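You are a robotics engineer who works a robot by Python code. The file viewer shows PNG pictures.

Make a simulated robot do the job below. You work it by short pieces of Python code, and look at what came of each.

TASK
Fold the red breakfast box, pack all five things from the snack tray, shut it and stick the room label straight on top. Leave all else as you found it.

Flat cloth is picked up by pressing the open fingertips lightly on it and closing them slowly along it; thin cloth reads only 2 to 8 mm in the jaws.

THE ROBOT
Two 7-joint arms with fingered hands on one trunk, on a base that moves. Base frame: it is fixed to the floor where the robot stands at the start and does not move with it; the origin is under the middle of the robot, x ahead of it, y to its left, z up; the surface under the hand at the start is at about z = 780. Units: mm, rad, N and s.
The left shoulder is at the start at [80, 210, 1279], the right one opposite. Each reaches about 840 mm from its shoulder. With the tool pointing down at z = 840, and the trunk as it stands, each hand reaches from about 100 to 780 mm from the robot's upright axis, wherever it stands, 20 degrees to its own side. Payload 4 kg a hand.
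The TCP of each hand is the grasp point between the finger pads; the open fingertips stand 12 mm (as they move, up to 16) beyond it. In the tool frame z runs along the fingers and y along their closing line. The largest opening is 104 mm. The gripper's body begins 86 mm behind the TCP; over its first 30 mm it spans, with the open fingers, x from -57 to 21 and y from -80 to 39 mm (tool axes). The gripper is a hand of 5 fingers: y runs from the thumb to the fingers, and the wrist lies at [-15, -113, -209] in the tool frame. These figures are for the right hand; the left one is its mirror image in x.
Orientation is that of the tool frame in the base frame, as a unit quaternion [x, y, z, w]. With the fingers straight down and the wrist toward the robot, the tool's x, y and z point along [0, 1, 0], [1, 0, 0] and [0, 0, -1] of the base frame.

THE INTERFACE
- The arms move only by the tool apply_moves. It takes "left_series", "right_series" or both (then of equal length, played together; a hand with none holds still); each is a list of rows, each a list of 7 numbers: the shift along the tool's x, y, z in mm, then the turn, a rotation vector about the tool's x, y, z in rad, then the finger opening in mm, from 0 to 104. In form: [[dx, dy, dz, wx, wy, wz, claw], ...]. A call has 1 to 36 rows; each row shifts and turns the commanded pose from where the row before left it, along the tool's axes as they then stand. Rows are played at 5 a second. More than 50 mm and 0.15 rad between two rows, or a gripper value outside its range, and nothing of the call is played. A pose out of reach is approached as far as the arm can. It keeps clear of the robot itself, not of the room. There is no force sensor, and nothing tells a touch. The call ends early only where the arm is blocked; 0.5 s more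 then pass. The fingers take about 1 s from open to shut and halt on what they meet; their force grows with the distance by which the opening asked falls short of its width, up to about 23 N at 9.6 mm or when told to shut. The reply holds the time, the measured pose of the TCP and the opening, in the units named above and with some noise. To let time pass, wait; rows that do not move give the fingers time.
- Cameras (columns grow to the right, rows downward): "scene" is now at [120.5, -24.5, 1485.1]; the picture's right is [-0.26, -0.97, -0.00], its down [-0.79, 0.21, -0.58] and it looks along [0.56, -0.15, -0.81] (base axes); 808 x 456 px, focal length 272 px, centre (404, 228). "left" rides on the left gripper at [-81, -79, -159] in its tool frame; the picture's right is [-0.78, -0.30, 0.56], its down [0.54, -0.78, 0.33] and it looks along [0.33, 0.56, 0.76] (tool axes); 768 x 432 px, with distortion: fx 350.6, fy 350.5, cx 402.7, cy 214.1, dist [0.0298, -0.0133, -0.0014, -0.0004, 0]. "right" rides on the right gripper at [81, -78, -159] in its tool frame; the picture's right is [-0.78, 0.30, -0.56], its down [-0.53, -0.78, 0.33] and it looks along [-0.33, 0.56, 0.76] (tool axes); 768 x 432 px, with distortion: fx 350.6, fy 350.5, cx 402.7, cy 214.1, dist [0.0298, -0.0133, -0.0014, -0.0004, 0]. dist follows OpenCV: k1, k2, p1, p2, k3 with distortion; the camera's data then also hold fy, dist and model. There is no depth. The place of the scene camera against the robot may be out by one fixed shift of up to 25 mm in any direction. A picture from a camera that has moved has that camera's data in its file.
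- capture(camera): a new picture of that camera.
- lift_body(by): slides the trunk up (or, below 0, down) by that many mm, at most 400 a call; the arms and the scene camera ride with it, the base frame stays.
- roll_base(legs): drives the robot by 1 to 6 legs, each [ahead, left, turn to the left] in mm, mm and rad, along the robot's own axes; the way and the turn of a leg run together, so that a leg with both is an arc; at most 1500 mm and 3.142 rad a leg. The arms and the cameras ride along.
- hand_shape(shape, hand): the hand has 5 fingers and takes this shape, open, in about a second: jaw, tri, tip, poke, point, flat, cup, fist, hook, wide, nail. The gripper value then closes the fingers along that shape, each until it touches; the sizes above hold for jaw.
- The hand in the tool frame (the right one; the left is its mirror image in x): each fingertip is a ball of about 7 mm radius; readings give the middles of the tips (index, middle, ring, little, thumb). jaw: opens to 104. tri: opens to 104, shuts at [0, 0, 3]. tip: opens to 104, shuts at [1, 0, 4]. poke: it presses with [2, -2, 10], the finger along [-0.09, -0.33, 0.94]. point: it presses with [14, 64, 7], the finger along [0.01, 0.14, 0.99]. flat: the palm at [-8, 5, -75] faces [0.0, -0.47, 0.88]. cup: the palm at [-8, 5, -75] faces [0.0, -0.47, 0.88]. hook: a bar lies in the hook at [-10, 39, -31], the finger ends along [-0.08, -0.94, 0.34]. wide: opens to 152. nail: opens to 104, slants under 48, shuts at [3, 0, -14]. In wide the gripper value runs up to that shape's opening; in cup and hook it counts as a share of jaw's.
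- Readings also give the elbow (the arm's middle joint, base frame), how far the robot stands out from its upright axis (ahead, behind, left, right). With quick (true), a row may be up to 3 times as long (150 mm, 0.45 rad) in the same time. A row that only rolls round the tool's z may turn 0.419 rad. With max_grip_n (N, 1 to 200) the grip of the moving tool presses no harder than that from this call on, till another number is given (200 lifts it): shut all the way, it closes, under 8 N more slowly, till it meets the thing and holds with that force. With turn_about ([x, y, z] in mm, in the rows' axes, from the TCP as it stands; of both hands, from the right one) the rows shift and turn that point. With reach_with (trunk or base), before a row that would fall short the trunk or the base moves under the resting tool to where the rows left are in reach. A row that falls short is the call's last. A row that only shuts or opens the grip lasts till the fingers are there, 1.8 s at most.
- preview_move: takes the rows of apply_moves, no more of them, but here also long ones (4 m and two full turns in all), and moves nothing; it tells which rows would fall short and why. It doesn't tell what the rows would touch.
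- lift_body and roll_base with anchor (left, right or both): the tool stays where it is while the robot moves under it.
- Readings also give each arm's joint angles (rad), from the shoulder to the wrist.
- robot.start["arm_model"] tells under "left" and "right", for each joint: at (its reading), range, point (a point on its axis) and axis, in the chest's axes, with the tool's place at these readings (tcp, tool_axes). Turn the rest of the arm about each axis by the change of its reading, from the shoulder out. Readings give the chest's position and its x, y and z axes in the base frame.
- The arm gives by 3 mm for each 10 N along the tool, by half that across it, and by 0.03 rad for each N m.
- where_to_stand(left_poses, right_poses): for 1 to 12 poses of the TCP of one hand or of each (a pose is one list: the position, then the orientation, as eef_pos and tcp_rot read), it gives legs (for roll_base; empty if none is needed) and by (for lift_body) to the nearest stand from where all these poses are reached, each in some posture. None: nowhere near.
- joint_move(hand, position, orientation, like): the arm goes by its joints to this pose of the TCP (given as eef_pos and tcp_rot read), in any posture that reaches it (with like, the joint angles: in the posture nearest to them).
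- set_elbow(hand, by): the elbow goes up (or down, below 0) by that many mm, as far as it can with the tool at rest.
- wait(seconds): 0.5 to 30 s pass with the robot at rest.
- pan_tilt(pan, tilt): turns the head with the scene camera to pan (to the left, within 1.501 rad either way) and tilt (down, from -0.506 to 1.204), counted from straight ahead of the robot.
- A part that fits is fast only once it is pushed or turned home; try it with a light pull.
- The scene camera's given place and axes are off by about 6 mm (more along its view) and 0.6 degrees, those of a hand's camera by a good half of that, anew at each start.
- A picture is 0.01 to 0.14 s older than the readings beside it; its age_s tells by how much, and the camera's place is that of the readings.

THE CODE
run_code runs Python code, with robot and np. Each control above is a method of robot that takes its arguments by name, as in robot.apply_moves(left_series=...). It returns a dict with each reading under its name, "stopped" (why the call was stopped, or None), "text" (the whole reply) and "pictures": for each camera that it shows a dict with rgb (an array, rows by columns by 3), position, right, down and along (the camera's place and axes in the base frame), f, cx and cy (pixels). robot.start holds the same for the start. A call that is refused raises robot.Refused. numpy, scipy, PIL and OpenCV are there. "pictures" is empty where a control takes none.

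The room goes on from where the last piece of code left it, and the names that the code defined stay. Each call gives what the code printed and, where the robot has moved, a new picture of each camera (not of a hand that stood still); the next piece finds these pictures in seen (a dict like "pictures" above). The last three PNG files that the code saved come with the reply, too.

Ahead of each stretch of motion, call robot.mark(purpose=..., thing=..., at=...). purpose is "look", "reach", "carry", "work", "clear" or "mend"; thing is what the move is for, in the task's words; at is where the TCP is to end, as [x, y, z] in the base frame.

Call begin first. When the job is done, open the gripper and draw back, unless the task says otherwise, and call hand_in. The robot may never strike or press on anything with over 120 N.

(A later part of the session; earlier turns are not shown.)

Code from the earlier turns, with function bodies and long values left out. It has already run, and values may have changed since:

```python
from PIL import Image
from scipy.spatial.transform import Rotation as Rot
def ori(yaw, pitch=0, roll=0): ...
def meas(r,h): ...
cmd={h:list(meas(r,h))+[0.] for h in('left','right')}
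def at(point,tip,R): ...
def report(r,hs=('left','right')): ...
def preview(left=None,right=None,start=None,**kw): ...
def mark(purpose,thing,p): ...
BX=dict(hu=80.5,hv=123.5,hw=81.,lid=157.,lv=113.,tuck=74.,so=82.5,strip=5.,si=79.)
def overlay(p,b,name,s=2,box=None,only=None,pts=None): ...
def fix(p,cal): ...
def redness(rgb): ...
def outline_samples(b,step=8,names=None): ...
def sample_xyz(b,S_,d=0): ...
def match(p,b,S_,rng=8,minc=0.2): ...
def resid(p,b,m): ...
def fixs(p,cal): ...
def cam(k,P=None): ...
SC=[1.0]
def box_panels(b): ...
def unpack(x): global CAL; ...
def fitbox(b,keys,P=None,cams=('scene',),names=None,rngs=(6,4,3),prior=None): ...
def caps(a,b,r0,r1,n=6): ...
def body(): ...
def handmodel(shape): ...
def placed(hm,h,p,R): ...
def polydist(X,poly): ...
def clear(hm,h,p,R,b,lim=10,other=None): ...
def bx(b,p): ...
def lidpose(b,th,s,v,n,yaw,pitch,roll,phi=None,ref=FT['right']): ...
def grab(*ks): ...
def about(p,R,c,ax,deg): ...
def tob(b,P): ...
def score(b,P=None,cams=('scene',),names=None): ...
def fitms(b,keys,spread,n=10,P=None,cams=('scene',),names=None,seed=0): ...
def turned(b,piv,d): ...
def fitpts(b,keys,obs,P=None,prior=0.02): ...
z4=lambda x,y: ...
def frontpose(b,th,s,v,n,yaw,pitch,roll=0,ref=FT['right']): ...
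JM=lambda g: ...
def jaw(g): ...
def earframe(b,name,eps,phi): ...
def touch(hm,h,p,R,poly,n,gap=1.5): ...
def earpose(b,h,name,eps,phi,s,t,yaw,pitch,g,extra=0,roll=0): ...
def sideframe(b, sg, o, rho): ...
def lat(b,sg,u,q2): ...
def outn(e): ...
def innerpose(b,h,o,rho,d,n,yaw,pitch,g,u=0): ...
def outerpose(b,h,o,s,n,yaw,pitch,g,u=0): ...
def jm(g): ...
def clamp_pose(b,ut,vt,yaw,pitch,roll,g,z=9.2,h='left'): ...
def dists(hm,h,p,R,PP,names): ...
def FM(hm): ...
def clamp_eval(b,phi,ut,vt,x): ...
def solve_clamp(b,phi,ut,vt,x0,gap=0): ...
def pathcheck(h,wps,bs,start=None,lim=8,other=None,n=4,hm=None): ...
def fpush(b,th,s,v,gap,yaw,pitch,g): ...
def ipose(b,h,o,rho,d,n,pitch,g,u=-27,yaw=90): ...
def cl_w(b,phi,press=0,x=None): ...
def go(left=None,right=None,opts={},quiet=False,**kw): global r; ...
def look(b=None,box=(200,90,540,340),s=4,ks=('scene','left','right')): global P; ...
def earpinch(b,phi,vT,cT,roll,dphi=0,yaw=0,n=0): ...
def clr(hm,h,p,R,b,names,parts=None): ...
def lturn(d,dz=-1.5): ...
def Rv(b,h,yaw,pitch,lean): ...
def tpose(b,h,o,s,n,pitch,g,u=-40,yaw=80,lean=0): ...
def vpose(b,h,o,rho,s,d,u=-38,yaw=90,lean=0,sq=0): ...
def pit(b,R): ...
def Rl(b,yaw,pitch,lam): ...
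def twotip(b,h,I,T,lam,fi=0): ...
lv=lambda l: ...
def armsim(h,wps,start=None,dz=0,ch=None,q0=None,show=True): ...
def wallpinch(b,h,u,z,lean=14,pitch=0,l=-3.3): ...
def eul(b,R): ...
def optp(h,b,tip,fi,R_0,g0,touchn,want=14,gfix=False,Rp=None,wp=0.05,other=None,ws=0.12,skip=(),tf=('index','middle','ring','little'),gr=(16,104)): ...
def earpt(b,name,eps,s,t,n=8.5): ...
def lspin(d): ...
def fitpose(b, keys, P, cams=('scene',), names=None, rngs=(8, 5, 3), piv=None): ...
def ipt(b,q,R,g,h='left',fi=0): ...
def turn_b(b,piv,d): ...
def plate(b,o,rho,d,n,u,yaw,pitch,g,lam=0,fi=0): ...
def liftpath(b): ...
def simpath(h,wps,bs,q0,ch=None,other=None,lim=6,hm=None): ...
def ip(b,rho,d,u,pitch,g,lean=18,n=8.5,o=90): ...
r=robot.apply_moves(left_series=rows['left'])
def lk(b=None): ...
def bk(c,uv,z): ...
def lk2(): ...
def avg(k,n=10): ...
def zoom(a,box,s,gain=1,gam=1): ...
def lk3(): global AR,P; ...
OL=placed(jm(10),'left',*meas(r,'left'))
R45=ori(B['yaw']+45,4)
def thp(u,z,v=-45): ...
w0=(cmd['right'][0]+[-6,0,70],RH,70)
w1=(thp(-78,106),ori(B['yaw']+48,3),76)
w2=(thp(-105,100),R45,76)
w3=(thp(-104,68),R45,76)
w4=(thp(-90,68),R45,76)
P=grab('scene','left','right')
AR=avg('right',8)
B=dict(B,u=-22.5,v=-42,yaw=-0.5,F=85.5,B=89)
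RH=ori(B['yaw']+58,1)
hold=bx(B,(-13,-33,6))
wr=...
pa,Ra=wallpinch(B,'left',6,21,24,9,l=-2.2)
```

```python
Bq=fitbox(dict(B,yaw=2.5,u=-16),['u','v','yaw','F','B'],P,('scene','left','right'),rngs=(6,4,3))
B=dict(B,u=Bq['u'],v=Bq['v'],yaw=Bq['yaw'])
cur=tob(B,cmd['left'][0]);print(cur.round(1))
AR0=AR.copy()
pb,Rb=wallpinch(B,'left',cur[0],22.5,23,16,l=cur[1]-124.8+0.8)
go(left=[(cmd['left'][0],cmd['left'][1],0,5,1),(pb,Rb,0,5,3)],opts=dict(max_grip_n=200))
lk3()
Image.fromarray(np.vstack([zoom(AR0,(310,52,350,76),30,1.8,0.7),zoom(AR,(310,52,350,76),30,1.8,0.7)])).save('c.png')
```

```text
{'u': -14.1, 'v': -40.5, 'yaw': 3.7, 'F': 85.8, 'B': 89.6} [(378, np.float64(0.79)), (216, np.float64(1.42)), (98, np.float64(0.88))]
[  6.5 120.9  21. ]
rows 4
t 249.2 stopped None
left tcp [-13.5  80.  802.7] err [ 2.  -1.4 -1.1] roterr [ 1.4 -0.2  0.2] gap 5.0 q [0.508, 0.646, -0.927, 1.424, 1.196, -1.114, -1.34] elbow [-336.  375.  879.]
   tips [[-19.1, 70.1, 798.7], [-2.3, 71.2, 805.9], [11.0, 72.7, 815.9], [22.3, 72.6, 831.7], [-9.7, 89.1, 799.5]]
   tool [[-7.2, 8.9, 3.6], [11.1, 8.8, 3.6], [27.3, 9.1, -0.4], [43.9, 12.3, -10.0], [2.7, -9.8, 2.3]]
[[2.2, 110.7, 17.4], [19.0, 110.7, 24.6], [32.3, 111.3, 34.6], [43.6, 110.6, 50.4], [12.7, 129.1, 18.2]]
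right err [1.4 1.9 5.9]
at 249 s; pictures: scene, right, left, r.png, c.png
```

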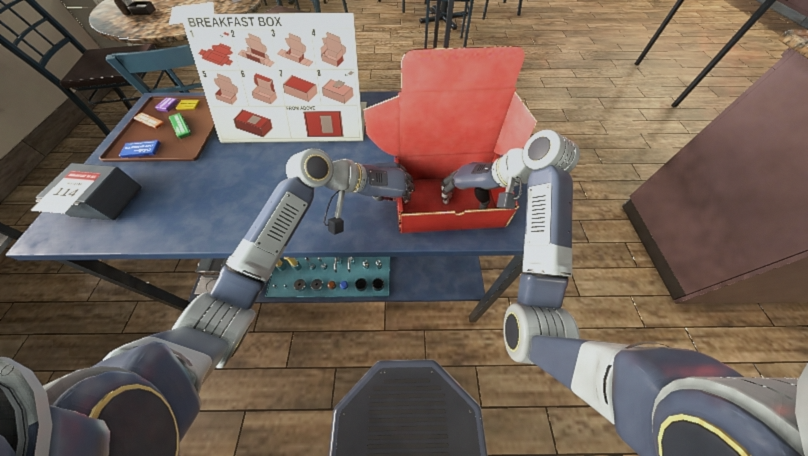

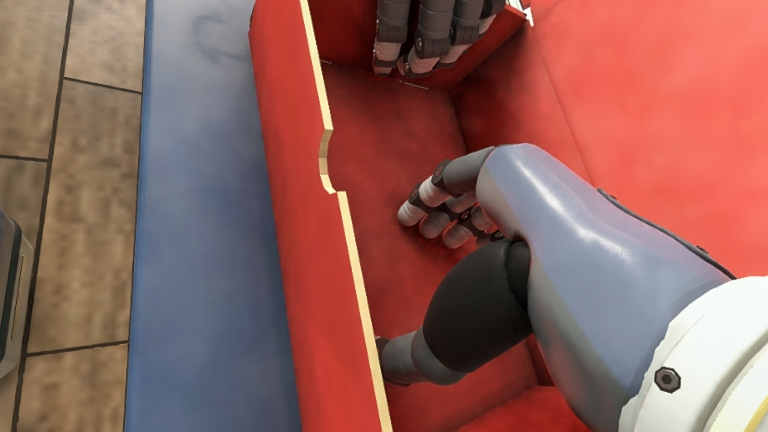

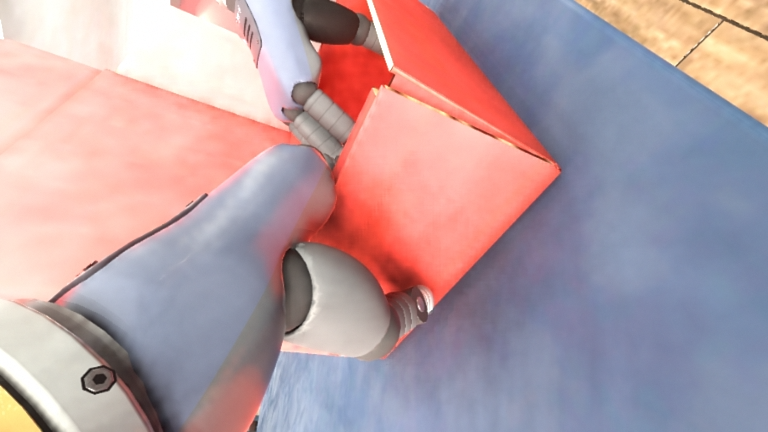

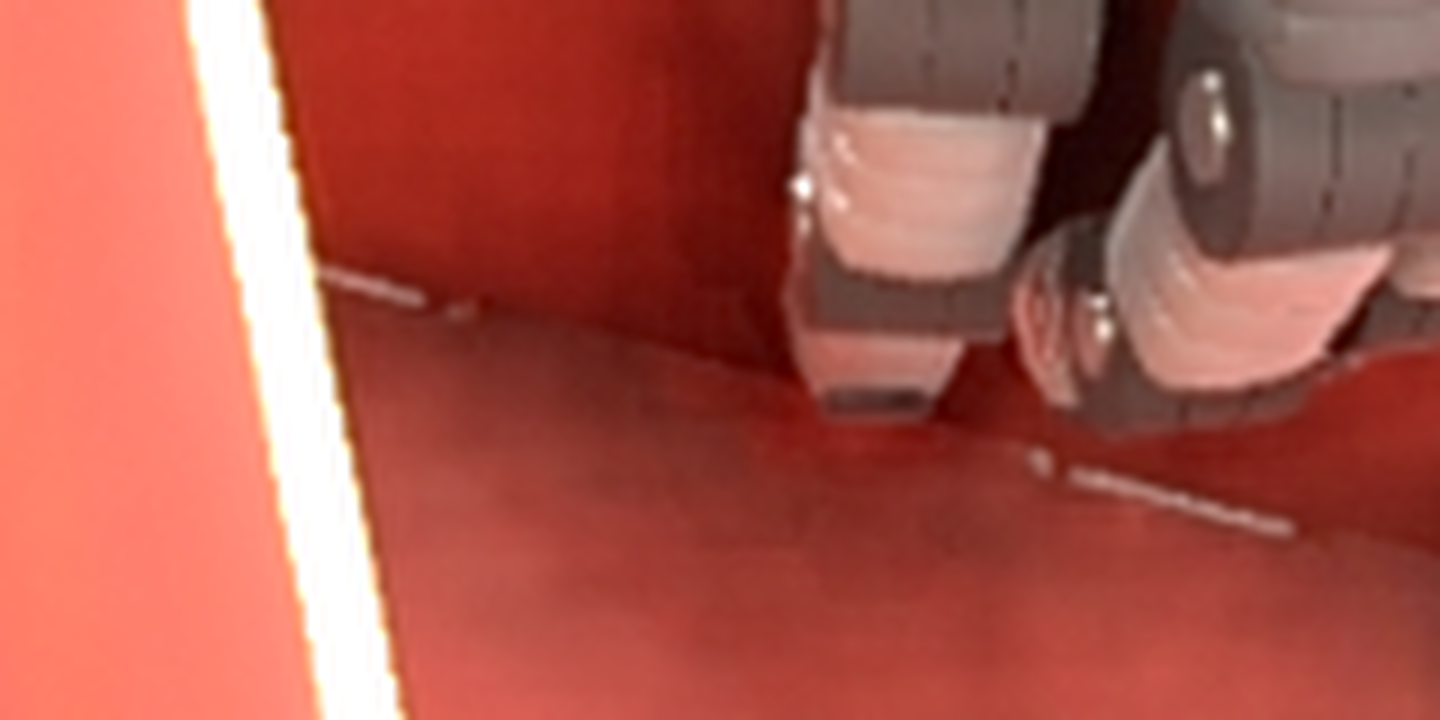

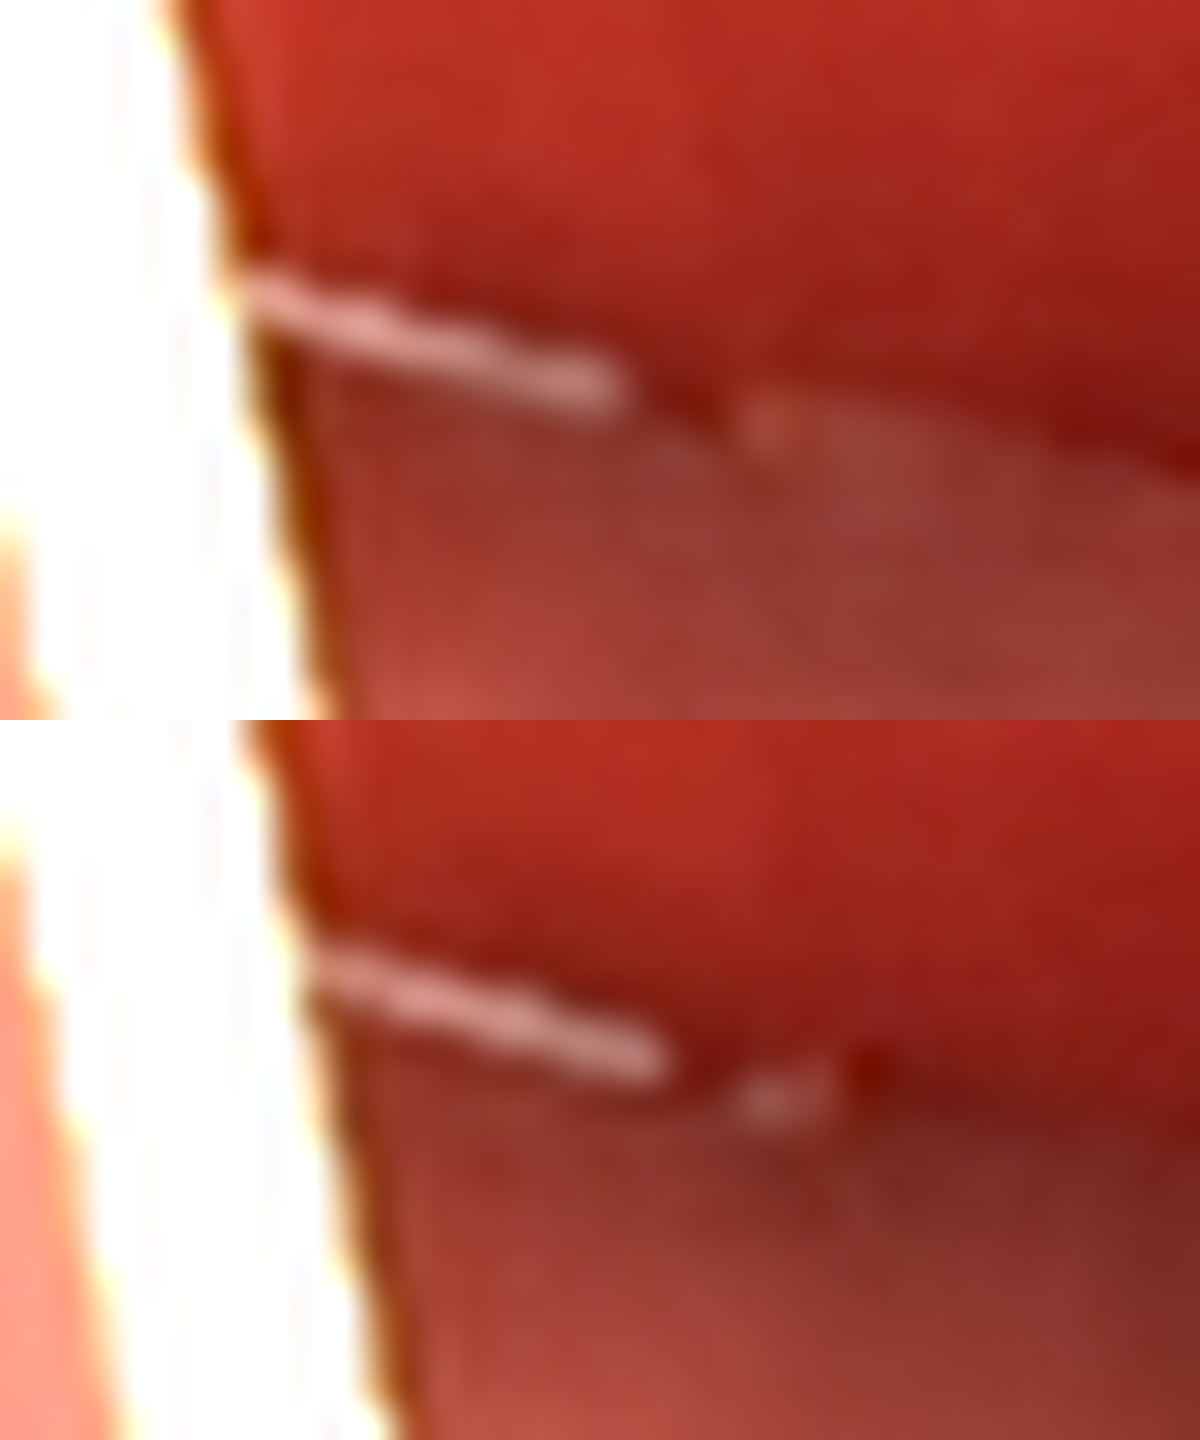

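```python
AR0=AR.copy()
pb2,Rb2=wallpinch(B,'left',cur[0],26,23,10,l=cur[1]-124.8)
mark('clear','left inner wall of the box',pb2)
go(left=[(cmd['left'][0],cmd['left'][1],24,5,1),(pb2,Rb2,24,5,2)])
lk3()
Image.fromarray(np.vstack([zoom(AR0,(310,52,350,76),30,1.8,0.7),zoom(AR,(310,52,350,76),30,1.8,0.7)])).save('c.png')
```

```text
rows 3
t 251.8 stopped None
left tcp [-16.4  80.4 808.5] err [-0.9 -0.1  1.2] roterr [-0.3 -0.1  0. ] gap 22.8 q [0.496, 0.679, -0.965, 1.463, 1.103, -1.117, -1.21] elbow [-325.  375.  887.]
   tips [[-20.3, 61.3, 806.0], [-4.9, 61.8, 812.9], [8.7, 63.2, 821.7], [17.3, 63.6, 839.0], [-15.4, 99.3, 802.9]]
   tool [[-5.8, 18.5, 3.6], [11.1, 19.1, 3.4], [27.1, 19.1, 0.6], [41.8, 21.5, -11.7], [-0.2, -19.5, 2.6]]
[[0.4, 102.0, 24.7], [15.8, 101.5, 31.6], [29.4, 102.0, 40.4], [38.0, 101.9, 57.7], [7.7, 139.6, 21.6]]
right err [1.1 2.3 6.1]
at 252 s; pictures: scene, left, r.png, c.png
```

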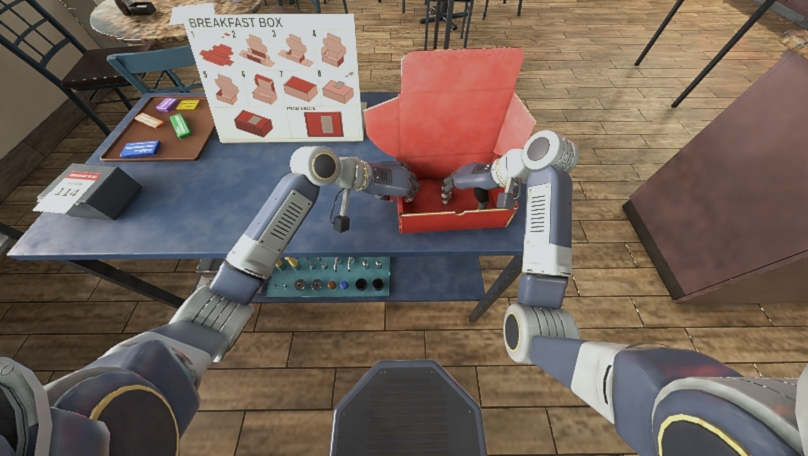

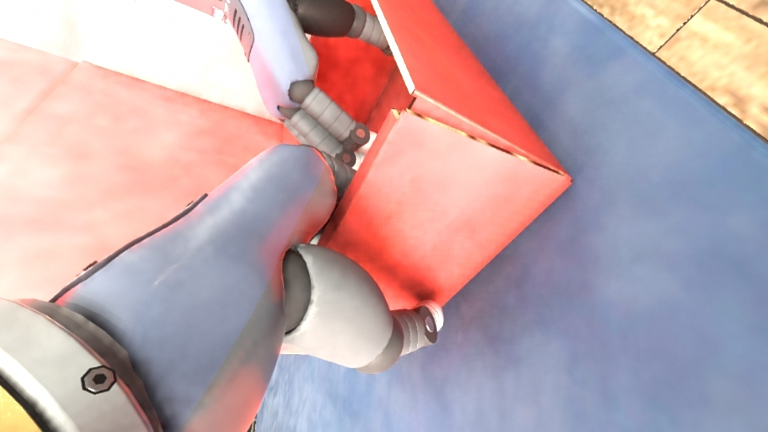

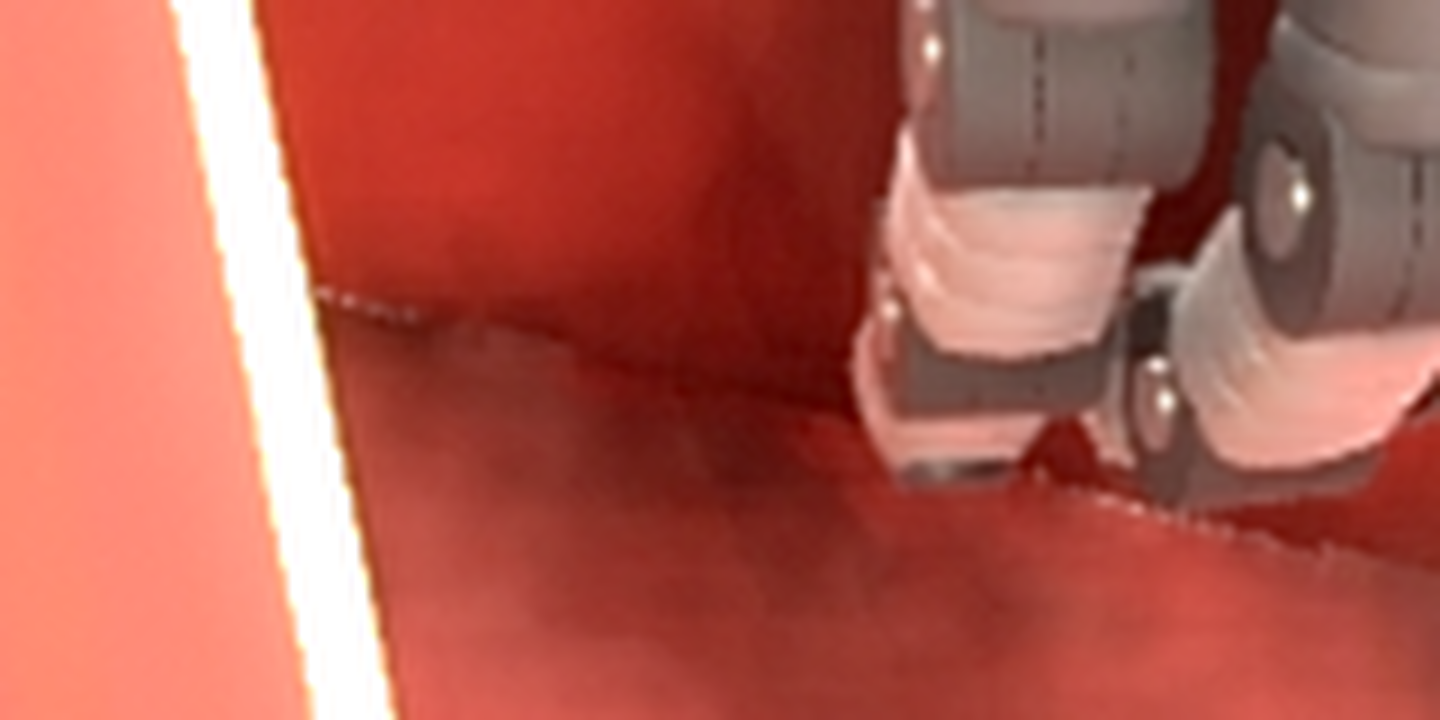

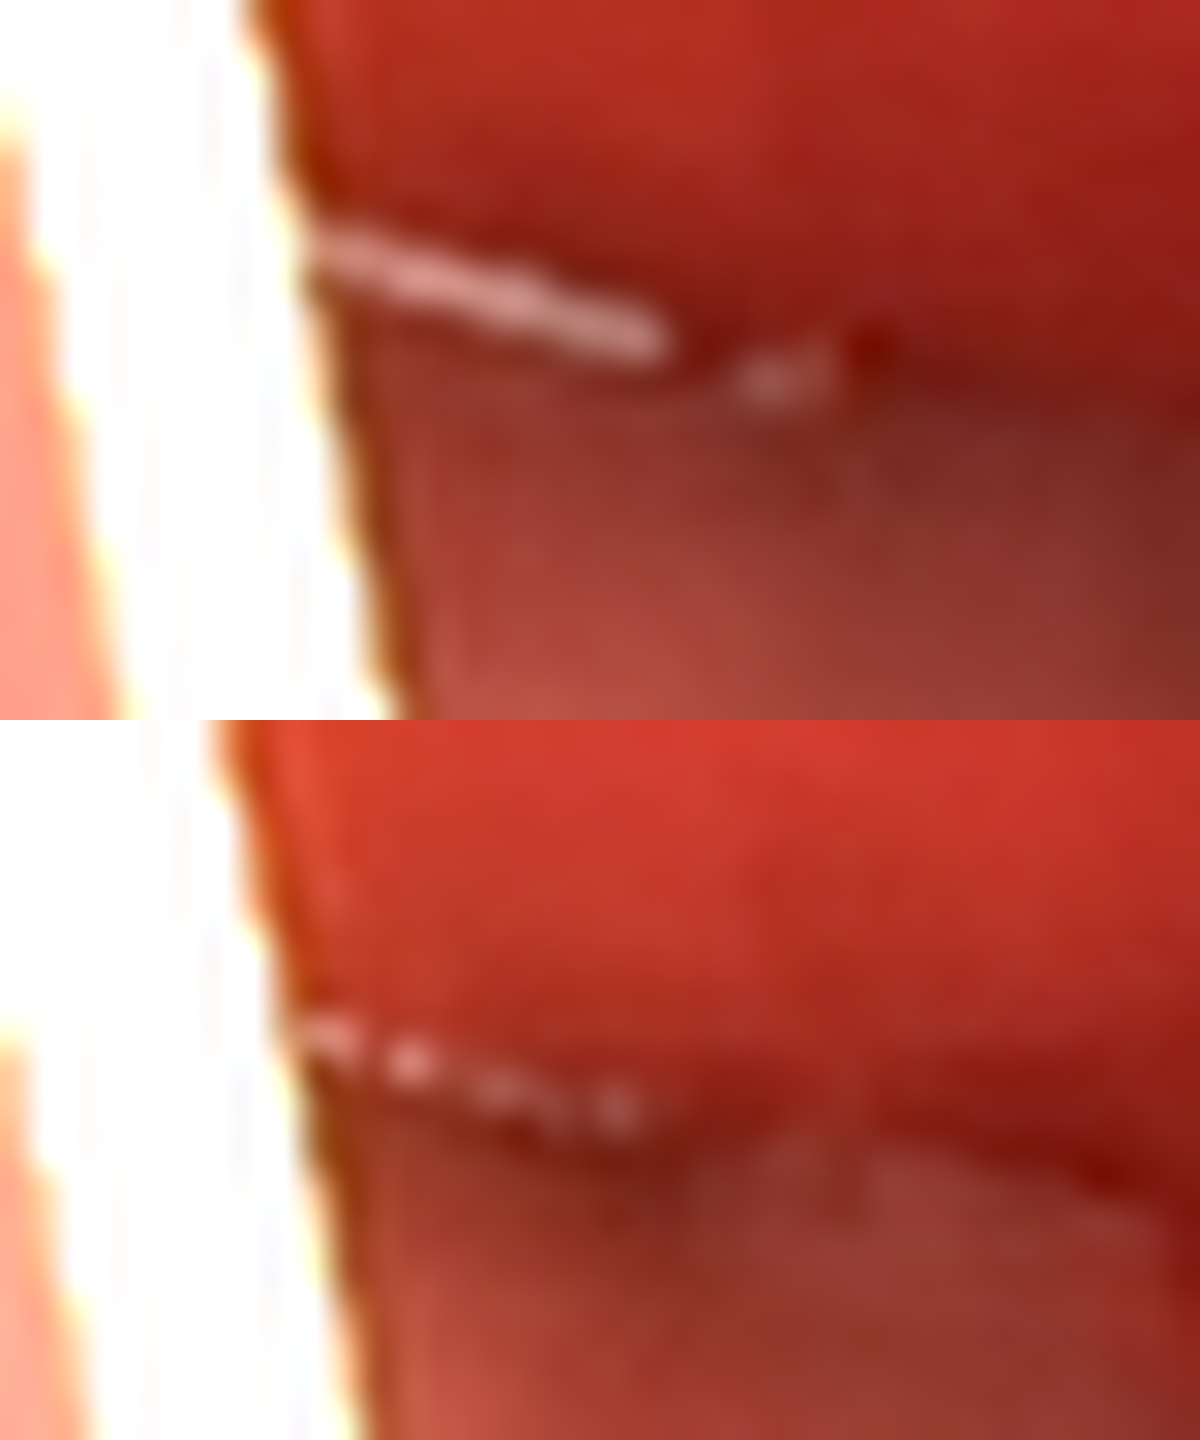

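```python
P=grab('scene','left','right')
Bq=fitbox(dict(B,B=89.5,lid=0),['u','v','yaw','lid','DR'],P,('scene','right'),rngs=(6,4,3))
overlay(cam('scene',P),Bq,'s.png',4,box=(340,30,580,260))
print(BX,SC)
```

```text
{'u': -15.0, 'v': -41.6, 'yaw': 3.2, 'lid': -0.3, 'DR': 63.5} [(395, np.float64(0.6)), (98, np.float64(0.43))]
{'hu': 80.5, 'hv': 123.5, 'hw': 81.0, 'lid': 157.0, 'lv': 113.0, 'tuck': 74.0, 'so': 82.5, 'strip': 5.0, 'si': 79.0} [np.float64(1.0110688419159435)]
at 252 s; pictures: s.png
```

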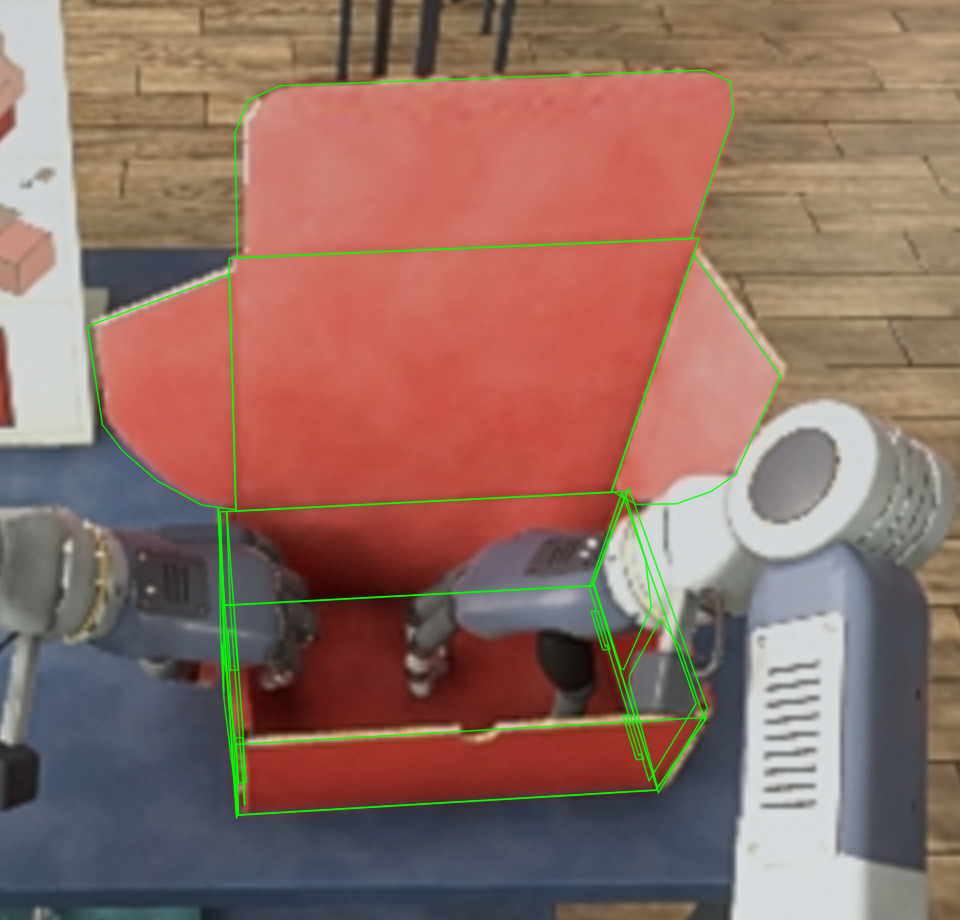

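```python
B=dict(Bq);print(B)
ZC=81.9+158.7
def tkpose(pt,g,du=-9.5,dz=-10,v=68):
    R=ori(B['yaw'],pt);return at(bx(B,(81.8+du,v,ZC+dz)),jaw(g)[4],R),R,g
def dists(h,w,b,names):
    hm=jm(w[2]);S_=placed(hm,h,w[0],w[1]);PP=box_panels(b);o={}
    for n in names:
        d=polydist(S_[:,:3],PP[n])-S_[:,3]-1.2;i=d.argmin();o[n]=(hm[0][i]+str(hm[0][:i].count(hm[0][i])),round(d[i],1))
    return o
def theta(w):
    for th in range(130,-21,-1):
        d=dists('left',w,dict(B,tuck=th),['tuck'])['tuck']
        if d[1]>0: hi=th;break
    else: return None
    for th in range(hi,-21,-1):
        d=dists('left',w,dict(B,tuck=th),['tuck'])['tuck']
        if d[1]<=0: return th+1,hi,d[0]
for pt in (25,35,50,65,75):
    for g in (8,14,24,40,60):
        w=tkpose(pt,g);print(pt,g,theta(w),dists('left',w,B,['lid']))
```

```text
{'u': -15.0, 'v': -41.6, 'z': 781.3, 'yaw': 3.2, 'B': 89.5, 'lid': -0.3, 'DR': 63.5, 'BR': 90, 'tuck': 0, 'pitch': 0, 'roll': 0, 'R': 90, 'Ri': 180, 'BL': 87, 'DL': 0, 'F': 85.5, 'FL': 87, 'FR': 90, 'L': 90, 'Li': 180}
25 8 None {'lid': ('ring10', np.float64(0.7))}
25 14 None {'lid': ('thumb5', np.float64(3.2))}
25 24 None {'lid': ('thumb5', np.float64(3.2))}
25 40 None {'lid': ('thumb5', np.float64(3.2))}
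25 60 None {'lid': ('thumb5', np.float64(3.2))}
35 8 None {'lid': ('index10', np.float64(-0.4))}
35 14 (45, 49, 'palm2') {'lid': ('thumb5', np.float64(3.2))}
35 24 (42, 45, 'palm2') {'lid': ('thumb5', np.float64(3.2))}
35 40 (38, 40, 'palm3') {'lid': ('thumb5', np.float64(3.2))}
35 60 (28, 33, 'palm2') {'lid': ('thumb5', np.float64(3.2))}
50 8 None {'lid': ('middle10', np.float64(-0.4))}
50 14 (56, 65, 'palm2') {'lid': ('thumb5', np.float64(3.2))}
50 24 (53, 61, 'palm2') {'lid': ('thumb5', np.float64(3.2))}
50 40 (47, 56, 'palm2') {'lid': ('thumb5', np.float64(3.2))}
50 60 (27, 49, 'palm1') {'lid': ('thumb5', np.float64(3.2))}
65 8 (64, 80, 'palm1') {'lid': ('middle10', np.float64(2.3))}
65 14 (61, 79, 'palm1') {'lid': ('thumb5', np.float64(3.2))}
65 24 (57, 76, 'palm1') {'lid': ('thumb5', np.float64(3.2))}
65 40 (35, 72, 'index1') {'lid': ('thumb5', np.float64(3.2))}
65 60 (11, 65, 'little8') {'lid': ('thumb5', np.float64(3.2))}
75 8 (70, 89, 'palm1') {'lid': ('thumb5', np.float64(3.2))}
75 14 (66, 88, 'palm1') {'lid': ('thumb5', np.float64(3.2))}
75 24 (53, 85, 'index1') {'lid': ('thumb5', np.float64(3.2))}
75 40 (40, 81, 'index2') {'lid': ('thumb5', np.float64(3.2))}
75 60 (19, 76, 'little9') {'lid': ('thumb5', np.float64(3.2))}
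at 252 s; pictures: none, as the robot has not moved
```

```python
OR_=placed(jm(70),'right',*meas(r,'right'))
def tk(th,s,n=0,v=78):
    a=np.radians(th);return bx(B,(82.0-s*np.sin(a)+n*np.cos(a),v,ZC+s*np.cos(a)+n*np.sin(a)))
# angle at which the flap meets the fingers' bases in a closed pinch
for s in (14,20):
  for pt in (10,16,22,28):
    R=ori(B['yaw'],pt);p=at(tk(0,s),(0,0,3),R);hm=jm(3);S_=placed(hm,'left',p,R);d=polydist(S_[:,:3],box_panels(B)['tuck'])-S_[:,3]-1.2
    print(s,pt,{n:round(min(d[i] for i in range(len(d)) if hm[0][i]==n and hm[0][:i].count(n)<6),1) for n in('palm','index','middle','ring')})
```

```text
14 10 {'palm': np.float64(4.8), 'index': np.float64(7.2), 'middle': np.float64(9.6), 'ring': np.float64(9.9)}
14 16 {'palm': np.float64(3.6), 'index': np.float64(1.4), 'middle': np.float64(3.7), 'ring': np.float64(5.0)}
14 22 {'palm': np.float64(3.2), 'index': np.float64(-2.8), 'middle': np.float64(-0.9), 'ring': np.float64(0.1)}
14 28 {'palm': np.float64(5.7), 'index': np.float64(-7.7), 'middle': np.float64(-5.9), 'ring': np.float64(-2.7)}
20 10 {'palm': np.float64(10.7), 'index': np.float64(9.5), 'middle': np.float64(11.7), 'ring': np.float64(12.1)}
20 16 {'palm': np.float64(9.3), 'index': np.float64(4.9), 'middle': np.float64(6.8), 'ring': np.float64(7.7)}
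20 22 {'palm': np.float64(9.1), 'index': np.float64(-0.4), 'middle': np.float64(1.4), 'ring': np.float64(4.3)}
20 28 {'palm': np.float64(11.0), 'index': np.float64(-4.5), 'middle': np.float64(-3.0), 'ring': np.float64(0.0)}
at 252 s; pictures: none, as the robot has not moved
```

```python
def tkp(th,pt,g,s=16):
    R=ori(B['yaw'],pt);return at(tk(th,s),(0,0,3),R),R,g
Rn=cmd['left'][1]
def slerp(Ra,Rb,t): return Rot.from_rotvec(Rot.from_matrix(Rb@Ra.T).as_rotvec()*t).as_matrix()@Ra
Rt=ori(B['yaw'],20)
A=[(bx(B,(-4,122,110)),slerp(Rn,Rt,0.05),30),(bx(B,(0,105,230)),slerp(Rn,Rt,0.5),33),(bx(B,(38,84,326)),slerp(Rn,Rt,0.92),36),(bx(B,(79,78,333)),ori(B['yaw'],17),36),(bx(B,(81,78,305)),ori(B['yaw'],15),33),tkp(0,14,30)]
pathcheck('left',A,[B]*6,lim=9,other=OR_)
Fo=[tkp(0,20,0),tkp(20,40,0),tkp(40,60,0),tkp(60,80,0)]
pathcheck('left',Fo,[dict(B,tuck=t) for t in(0,20,40,60)],start=A[-1],lim=15,other=OR_,n=1)
_=preview(left=A+Fo)
```

```text
0 0.25 ['thumb/BL 6', 'thumb/L 9', 'little/Li 8']
    0 0.5 ['thumb/BL 6']
0 [-26.  80. 891.] 30 [] ik 0.0 [ 0.48  0.8  -0.91  1.63  1.07 -1.24 -0.93]
1 [ -21.   63. 1011.] 33 [] ik 0.0 [ 0.21  0.94 -0.73  1.84  0.49 -1.47  0.06]
2 [  18.   44. 1107.] 36 [] ik 0.0 [-0.11  1.3  -0.67  1.53  0.13 -1.81  0.67]
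3 [  60.   41. 1114.] 36 [] ik 0.0 [-0.17  1.4  -0.64  1.26  0.12 -1.76  0.72]
4 [  62.   41. 1086.] 33 [] ik 0.0 [-0.17  1.35 -0.64  1.27  0.12 -1.74  0.74]
5 [  62.   41. 1041.] 30 ['palm/tuck 6'] ik 0.0 [-0.15  1.24 -0.67  1.31  0.1  -1.69  0.77]
0 [  61.   41. 1041.] 0 ['thumb/lid 8', 'ring/tuck -4'] ik 0.0 [-0.13  1.18 -0.7   1.39 -0.   -1.65  0.79]
1 [  55.   40. 1039.] 0 ['thumb/lid 9', 'ring/tuck -4'] ik 0.0 [-0.04  1.   -0.9   1.6  -0.34 -1.47  0.95]
2 [  50.   40. 1036.] 0 ['thumb/lid 9', 'ring/tuck -4'] ik 0.0 [ 0.07  0.85 -1.14  1.63 -0.78 -1.29  1.23]
3 [  46.   40. 1030.] 0 ['thumb/lid 9', 'ring/tuck -3', 'cam/OTHER 1'] ik 0.0 [ 0.15  0.82 -1.39  1.48 -1.23 -1.29  1.64]
25 every row is in reach
left fingertips at the last pose, as now bent (base frame): [[543.0, -605.0, 1049.0], [548.0, -589.0, 1049.0], [549.0, -572.0, 1050.0], [542.0, -554.0, 1055.0], [537.0, -597.0, 1011.0]]
at 252 s; pictures: scene
```

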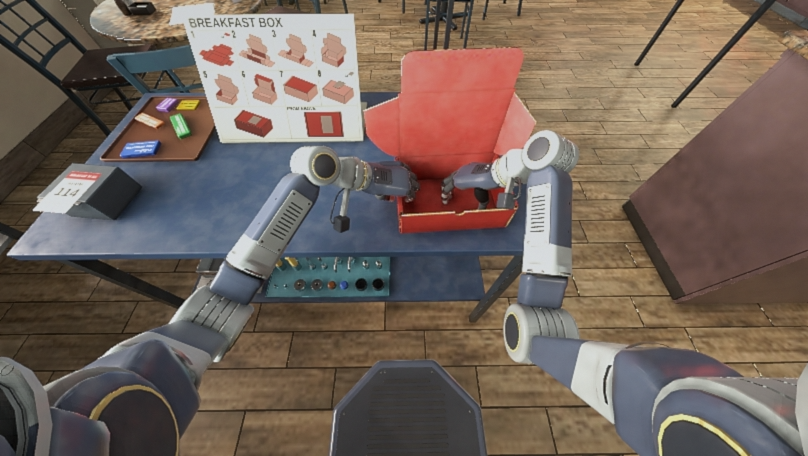

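```python
VT=88
def tk(th,s,n=0,v=None):
    a=np.radians(th);return bx(B,(82.0-s*np.sin(a)+n*np.cos(a),VT if v is None else v,ZC+s*np.cos(a)+n*np.sin(a)))
A=[(bx(B,(-4,122,110)),slerp(Rn,Rt,0.05),30),(bx(B,(0,110,230)),slerp(Rn,Rt,0.5),33),(bx(B,(38,93,326)),slerp(Rn,Rt,0.92),36),(bx(B,(79,VT,333)),ori(B['yaw'],17),36),(bx(B,(81,VT,305)),ori(B['yaw'],15),33),tkp(0,14,30)]
Fo=[tkp(0,20,0),tkp(20,40,0),tkp(40,60,0),tkp(57,77,0)]
pathcheck('left',Fo,[dict(B,tuck=t) for t in(0,20,40,57)],start=A[-1],lim=15,other=OR_,n=1)
def tkf(th,s,pt,g,n=8.5):
    R=ori(B['yaw'],pt);return at(tk(th,s,n,v=VT-6),jaw(g)[0]*[-1,1,1],R),R,g
S2=[(55,30,70,36),(52,48,62,52),(55,58,57,62),(72,59,55,64),(90,59,55,64),(106,59,55,64)]
F2=[tkf(*s) for s in S2]
for w,s in zip(F2,S2): print(tob(B,w[0]).round(),dists('left',w,dict(B,tuck=s[0]),['tuck','lid']),clear(jm(w[2]),'left',w[0],w[1],dict(B,tuck=s[0]),15,OR_))
```

```text
0 [  61.   51. 1041.] 0 ['thumb/lid 8', 'index/tuck -4'] ik 0.0 [-0.11  1.17 -0.69  1.42 -0.   -1.65  0.77]
1 [  55.   50. 1039.] 0 ['thumb/lid 9', 'index/tuck -4'] ik 0.0 [-0.02  0.98 -0.89  1.63 -0.34 -1.46  0.93]
2 [  49.   50. 1036.] 0 ['thumb/lid 9', 'middle/tuck -3'] ik 0.0 [ 0.09  0.82 -1.13  1.66 -0.79 -1.27  1.21]
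3 [  46.   50. 1031.] 0 ['thumb/lid 9', 'middle/tuck -3', 'cam/OTHER 13'] ik 0.0 [ 0.18  0.79 -1.34  1.54 -1.2  -1.24  1.57]
[ 50.  88. 243.] {'tuck': ('index10', np.float64(-1.5)), 'lid': ('middle10', np.float64(24.2))} ['index/tuck -1', 'cam/OTHER 17']
[ 31.  88. 249.] {'tuck': ('index10', np.float64(-1.8)), 'lid': ('middle10', np.float64(41.6))} ['index/tuck -2']
[ 16.  88. 251.] {'tuck': ('index10', np.float64(-1.9)), 'lid': ('middle10', np.float64(51.5))} ['index/tuck -2']
[  3.  88. 237.] {'tuck': ('middle10', np.float64(-1.5)), 'lid': ('middle10', np.float64(52.9))} ['middle/tuck -1']
[ -2.  88. 219.] {'tuck': ('middle10', np.float64(-0.9)), 'lid': ('middle10', np.float64(53.2))} ['middle/tuck -1']
[ -2.  88. 203.] {'tuck': ('middle10', np.float64(-0.4)), 'lid': ('middle10', np.float64(52.6))} ['middle/tuck -0', 'cam/OTHER 35']
at 252 s; pictures: none, as the robot has not moved
```

```python
mark('reach','tuck flap of the lid',A[-1][0])
go(left=[A[0]+(30,),A[1],A[2],A[3]+(30,),A[4]+(22,),A[5]+(18,)])
look(B,box=(340,10,580,260),s=4,ks=('scene','left'))
```

```text
rows 19
t 256.0 stopped None
left tcp [  61.9   49.2 1041.1] err [ 0.7 -1.6  0.3] roterr [-0.  -0.3 -0. ] gap 31.5 q [-0.094, 1.25, -0.717, 1.353, 0.138, -1.702, 0.785] elbow [-198.  263. 1018.]
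   tips [[84.7, 44.7, 1043.1], [83.3, 61.4, 1041.8], [82.4, 76.7, 1046.7], [80.5, 93.0, 1059.6], [41.3, 48.9, 1032.9]]
   tool [[-5.8, 22.3, 3.6], [11.0, 21.5, 4.7], [26.3, 22.6, 0.0], [42.7, 24.9, -12.8], [0.8, -22.0, 2.9]]
at 256 s; pictures: scene, left, s.png, l.png
```

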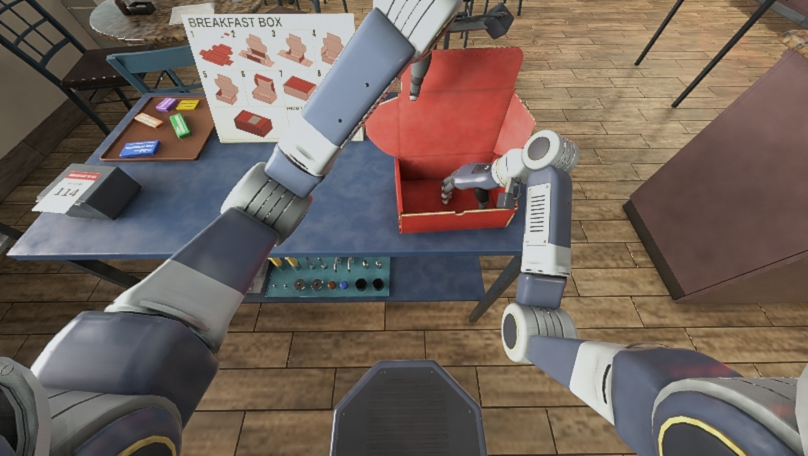

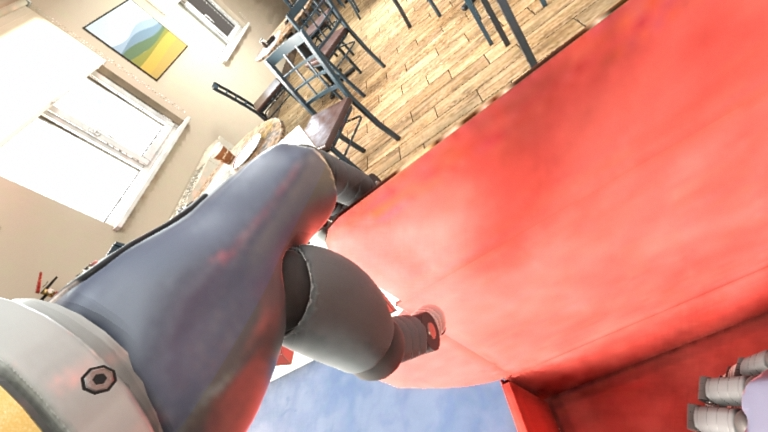

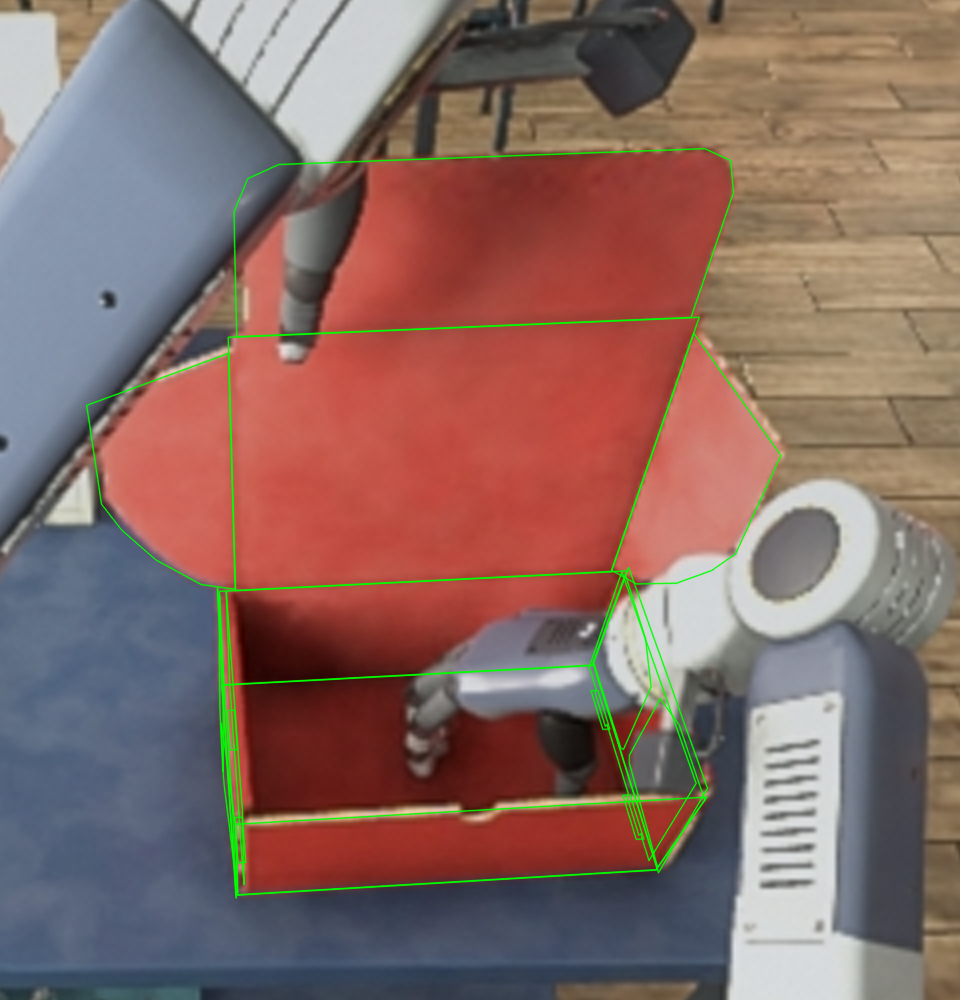

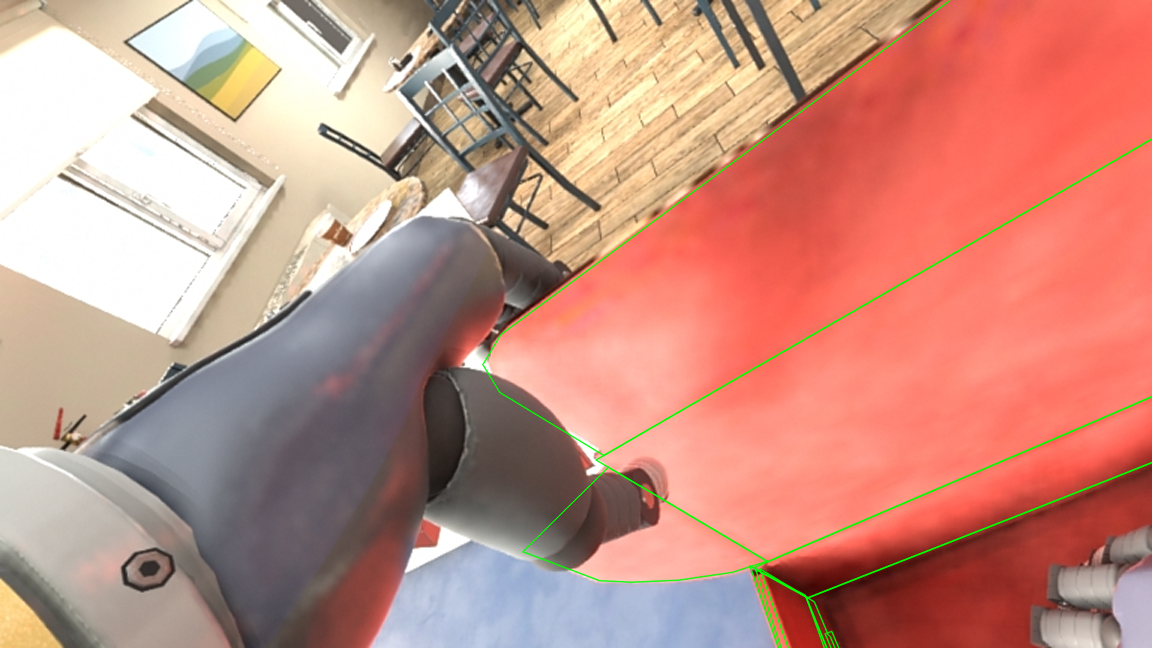

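```python
mark('work','tuck flap of the lid',Fo[-1][0])
w=tkp(0,16,0)
go(left=[w+(10,2)]+[x+(20,3) for x in Fo[1:]],wspeed=0.11)
look(dict(B,tuck=57),box=(340,10,580,260),s=4,ks=('scene','left'));report(r,['right'])
```

```text
rows 12
t 258.9 stopped None
left tcp [  43.5   49.8 1031.3] err [-2.2 -0.2  0. ] roterr [-0.1  0.3  0. ] gap 2.2 q [0.185, 0.806, -1.37, 1.55, -1.171, -1.265, 1.564] elbow [-271.  337.  920.]
   tips [[47.8, 45.2, 1035.0], [46.3, 60.2, 1035.6], [41.8, 77.9, 1033.1], [30.2, 91.2, 1037.6], [43.7, 49.8, 1023.5]]
   tool [[-4.8, 4.5, 3.1], [10.3, 5.0, 2.3], [28.2, 1.8, -0.5], [42.1, 3.7, -12.1], [0.0, -7.5, 2.0]]
t 258.9 stopped None
right tcp [-34.7 -73.  793.4] err [1.1 1.9 6.1] roterr [-0.3  0.  -0.3] gap 69.6 q [0.005, 0.522, 0.117, 1.487, 0.527, -1.669, -0.977] elbow [-349. -144.  858.]
   tips [[-16.8, -34.4, 790.6], [-3.3, -43.8, 789.9], [11.8, -52.5, 793.3], [24.3, -59.2, 806.7], [-59.4, -108.2, 790.3]]
   tool [[5.8, 42.1, 3.3], [-10.6, 41.5, 4.0], [-28.0, 42.4, 0.7], [-42.2, 43.7, -12.6], [1.6, -43.0, 2.6]]
at 259 s; pictures: scene, left, s.png, l.png
```

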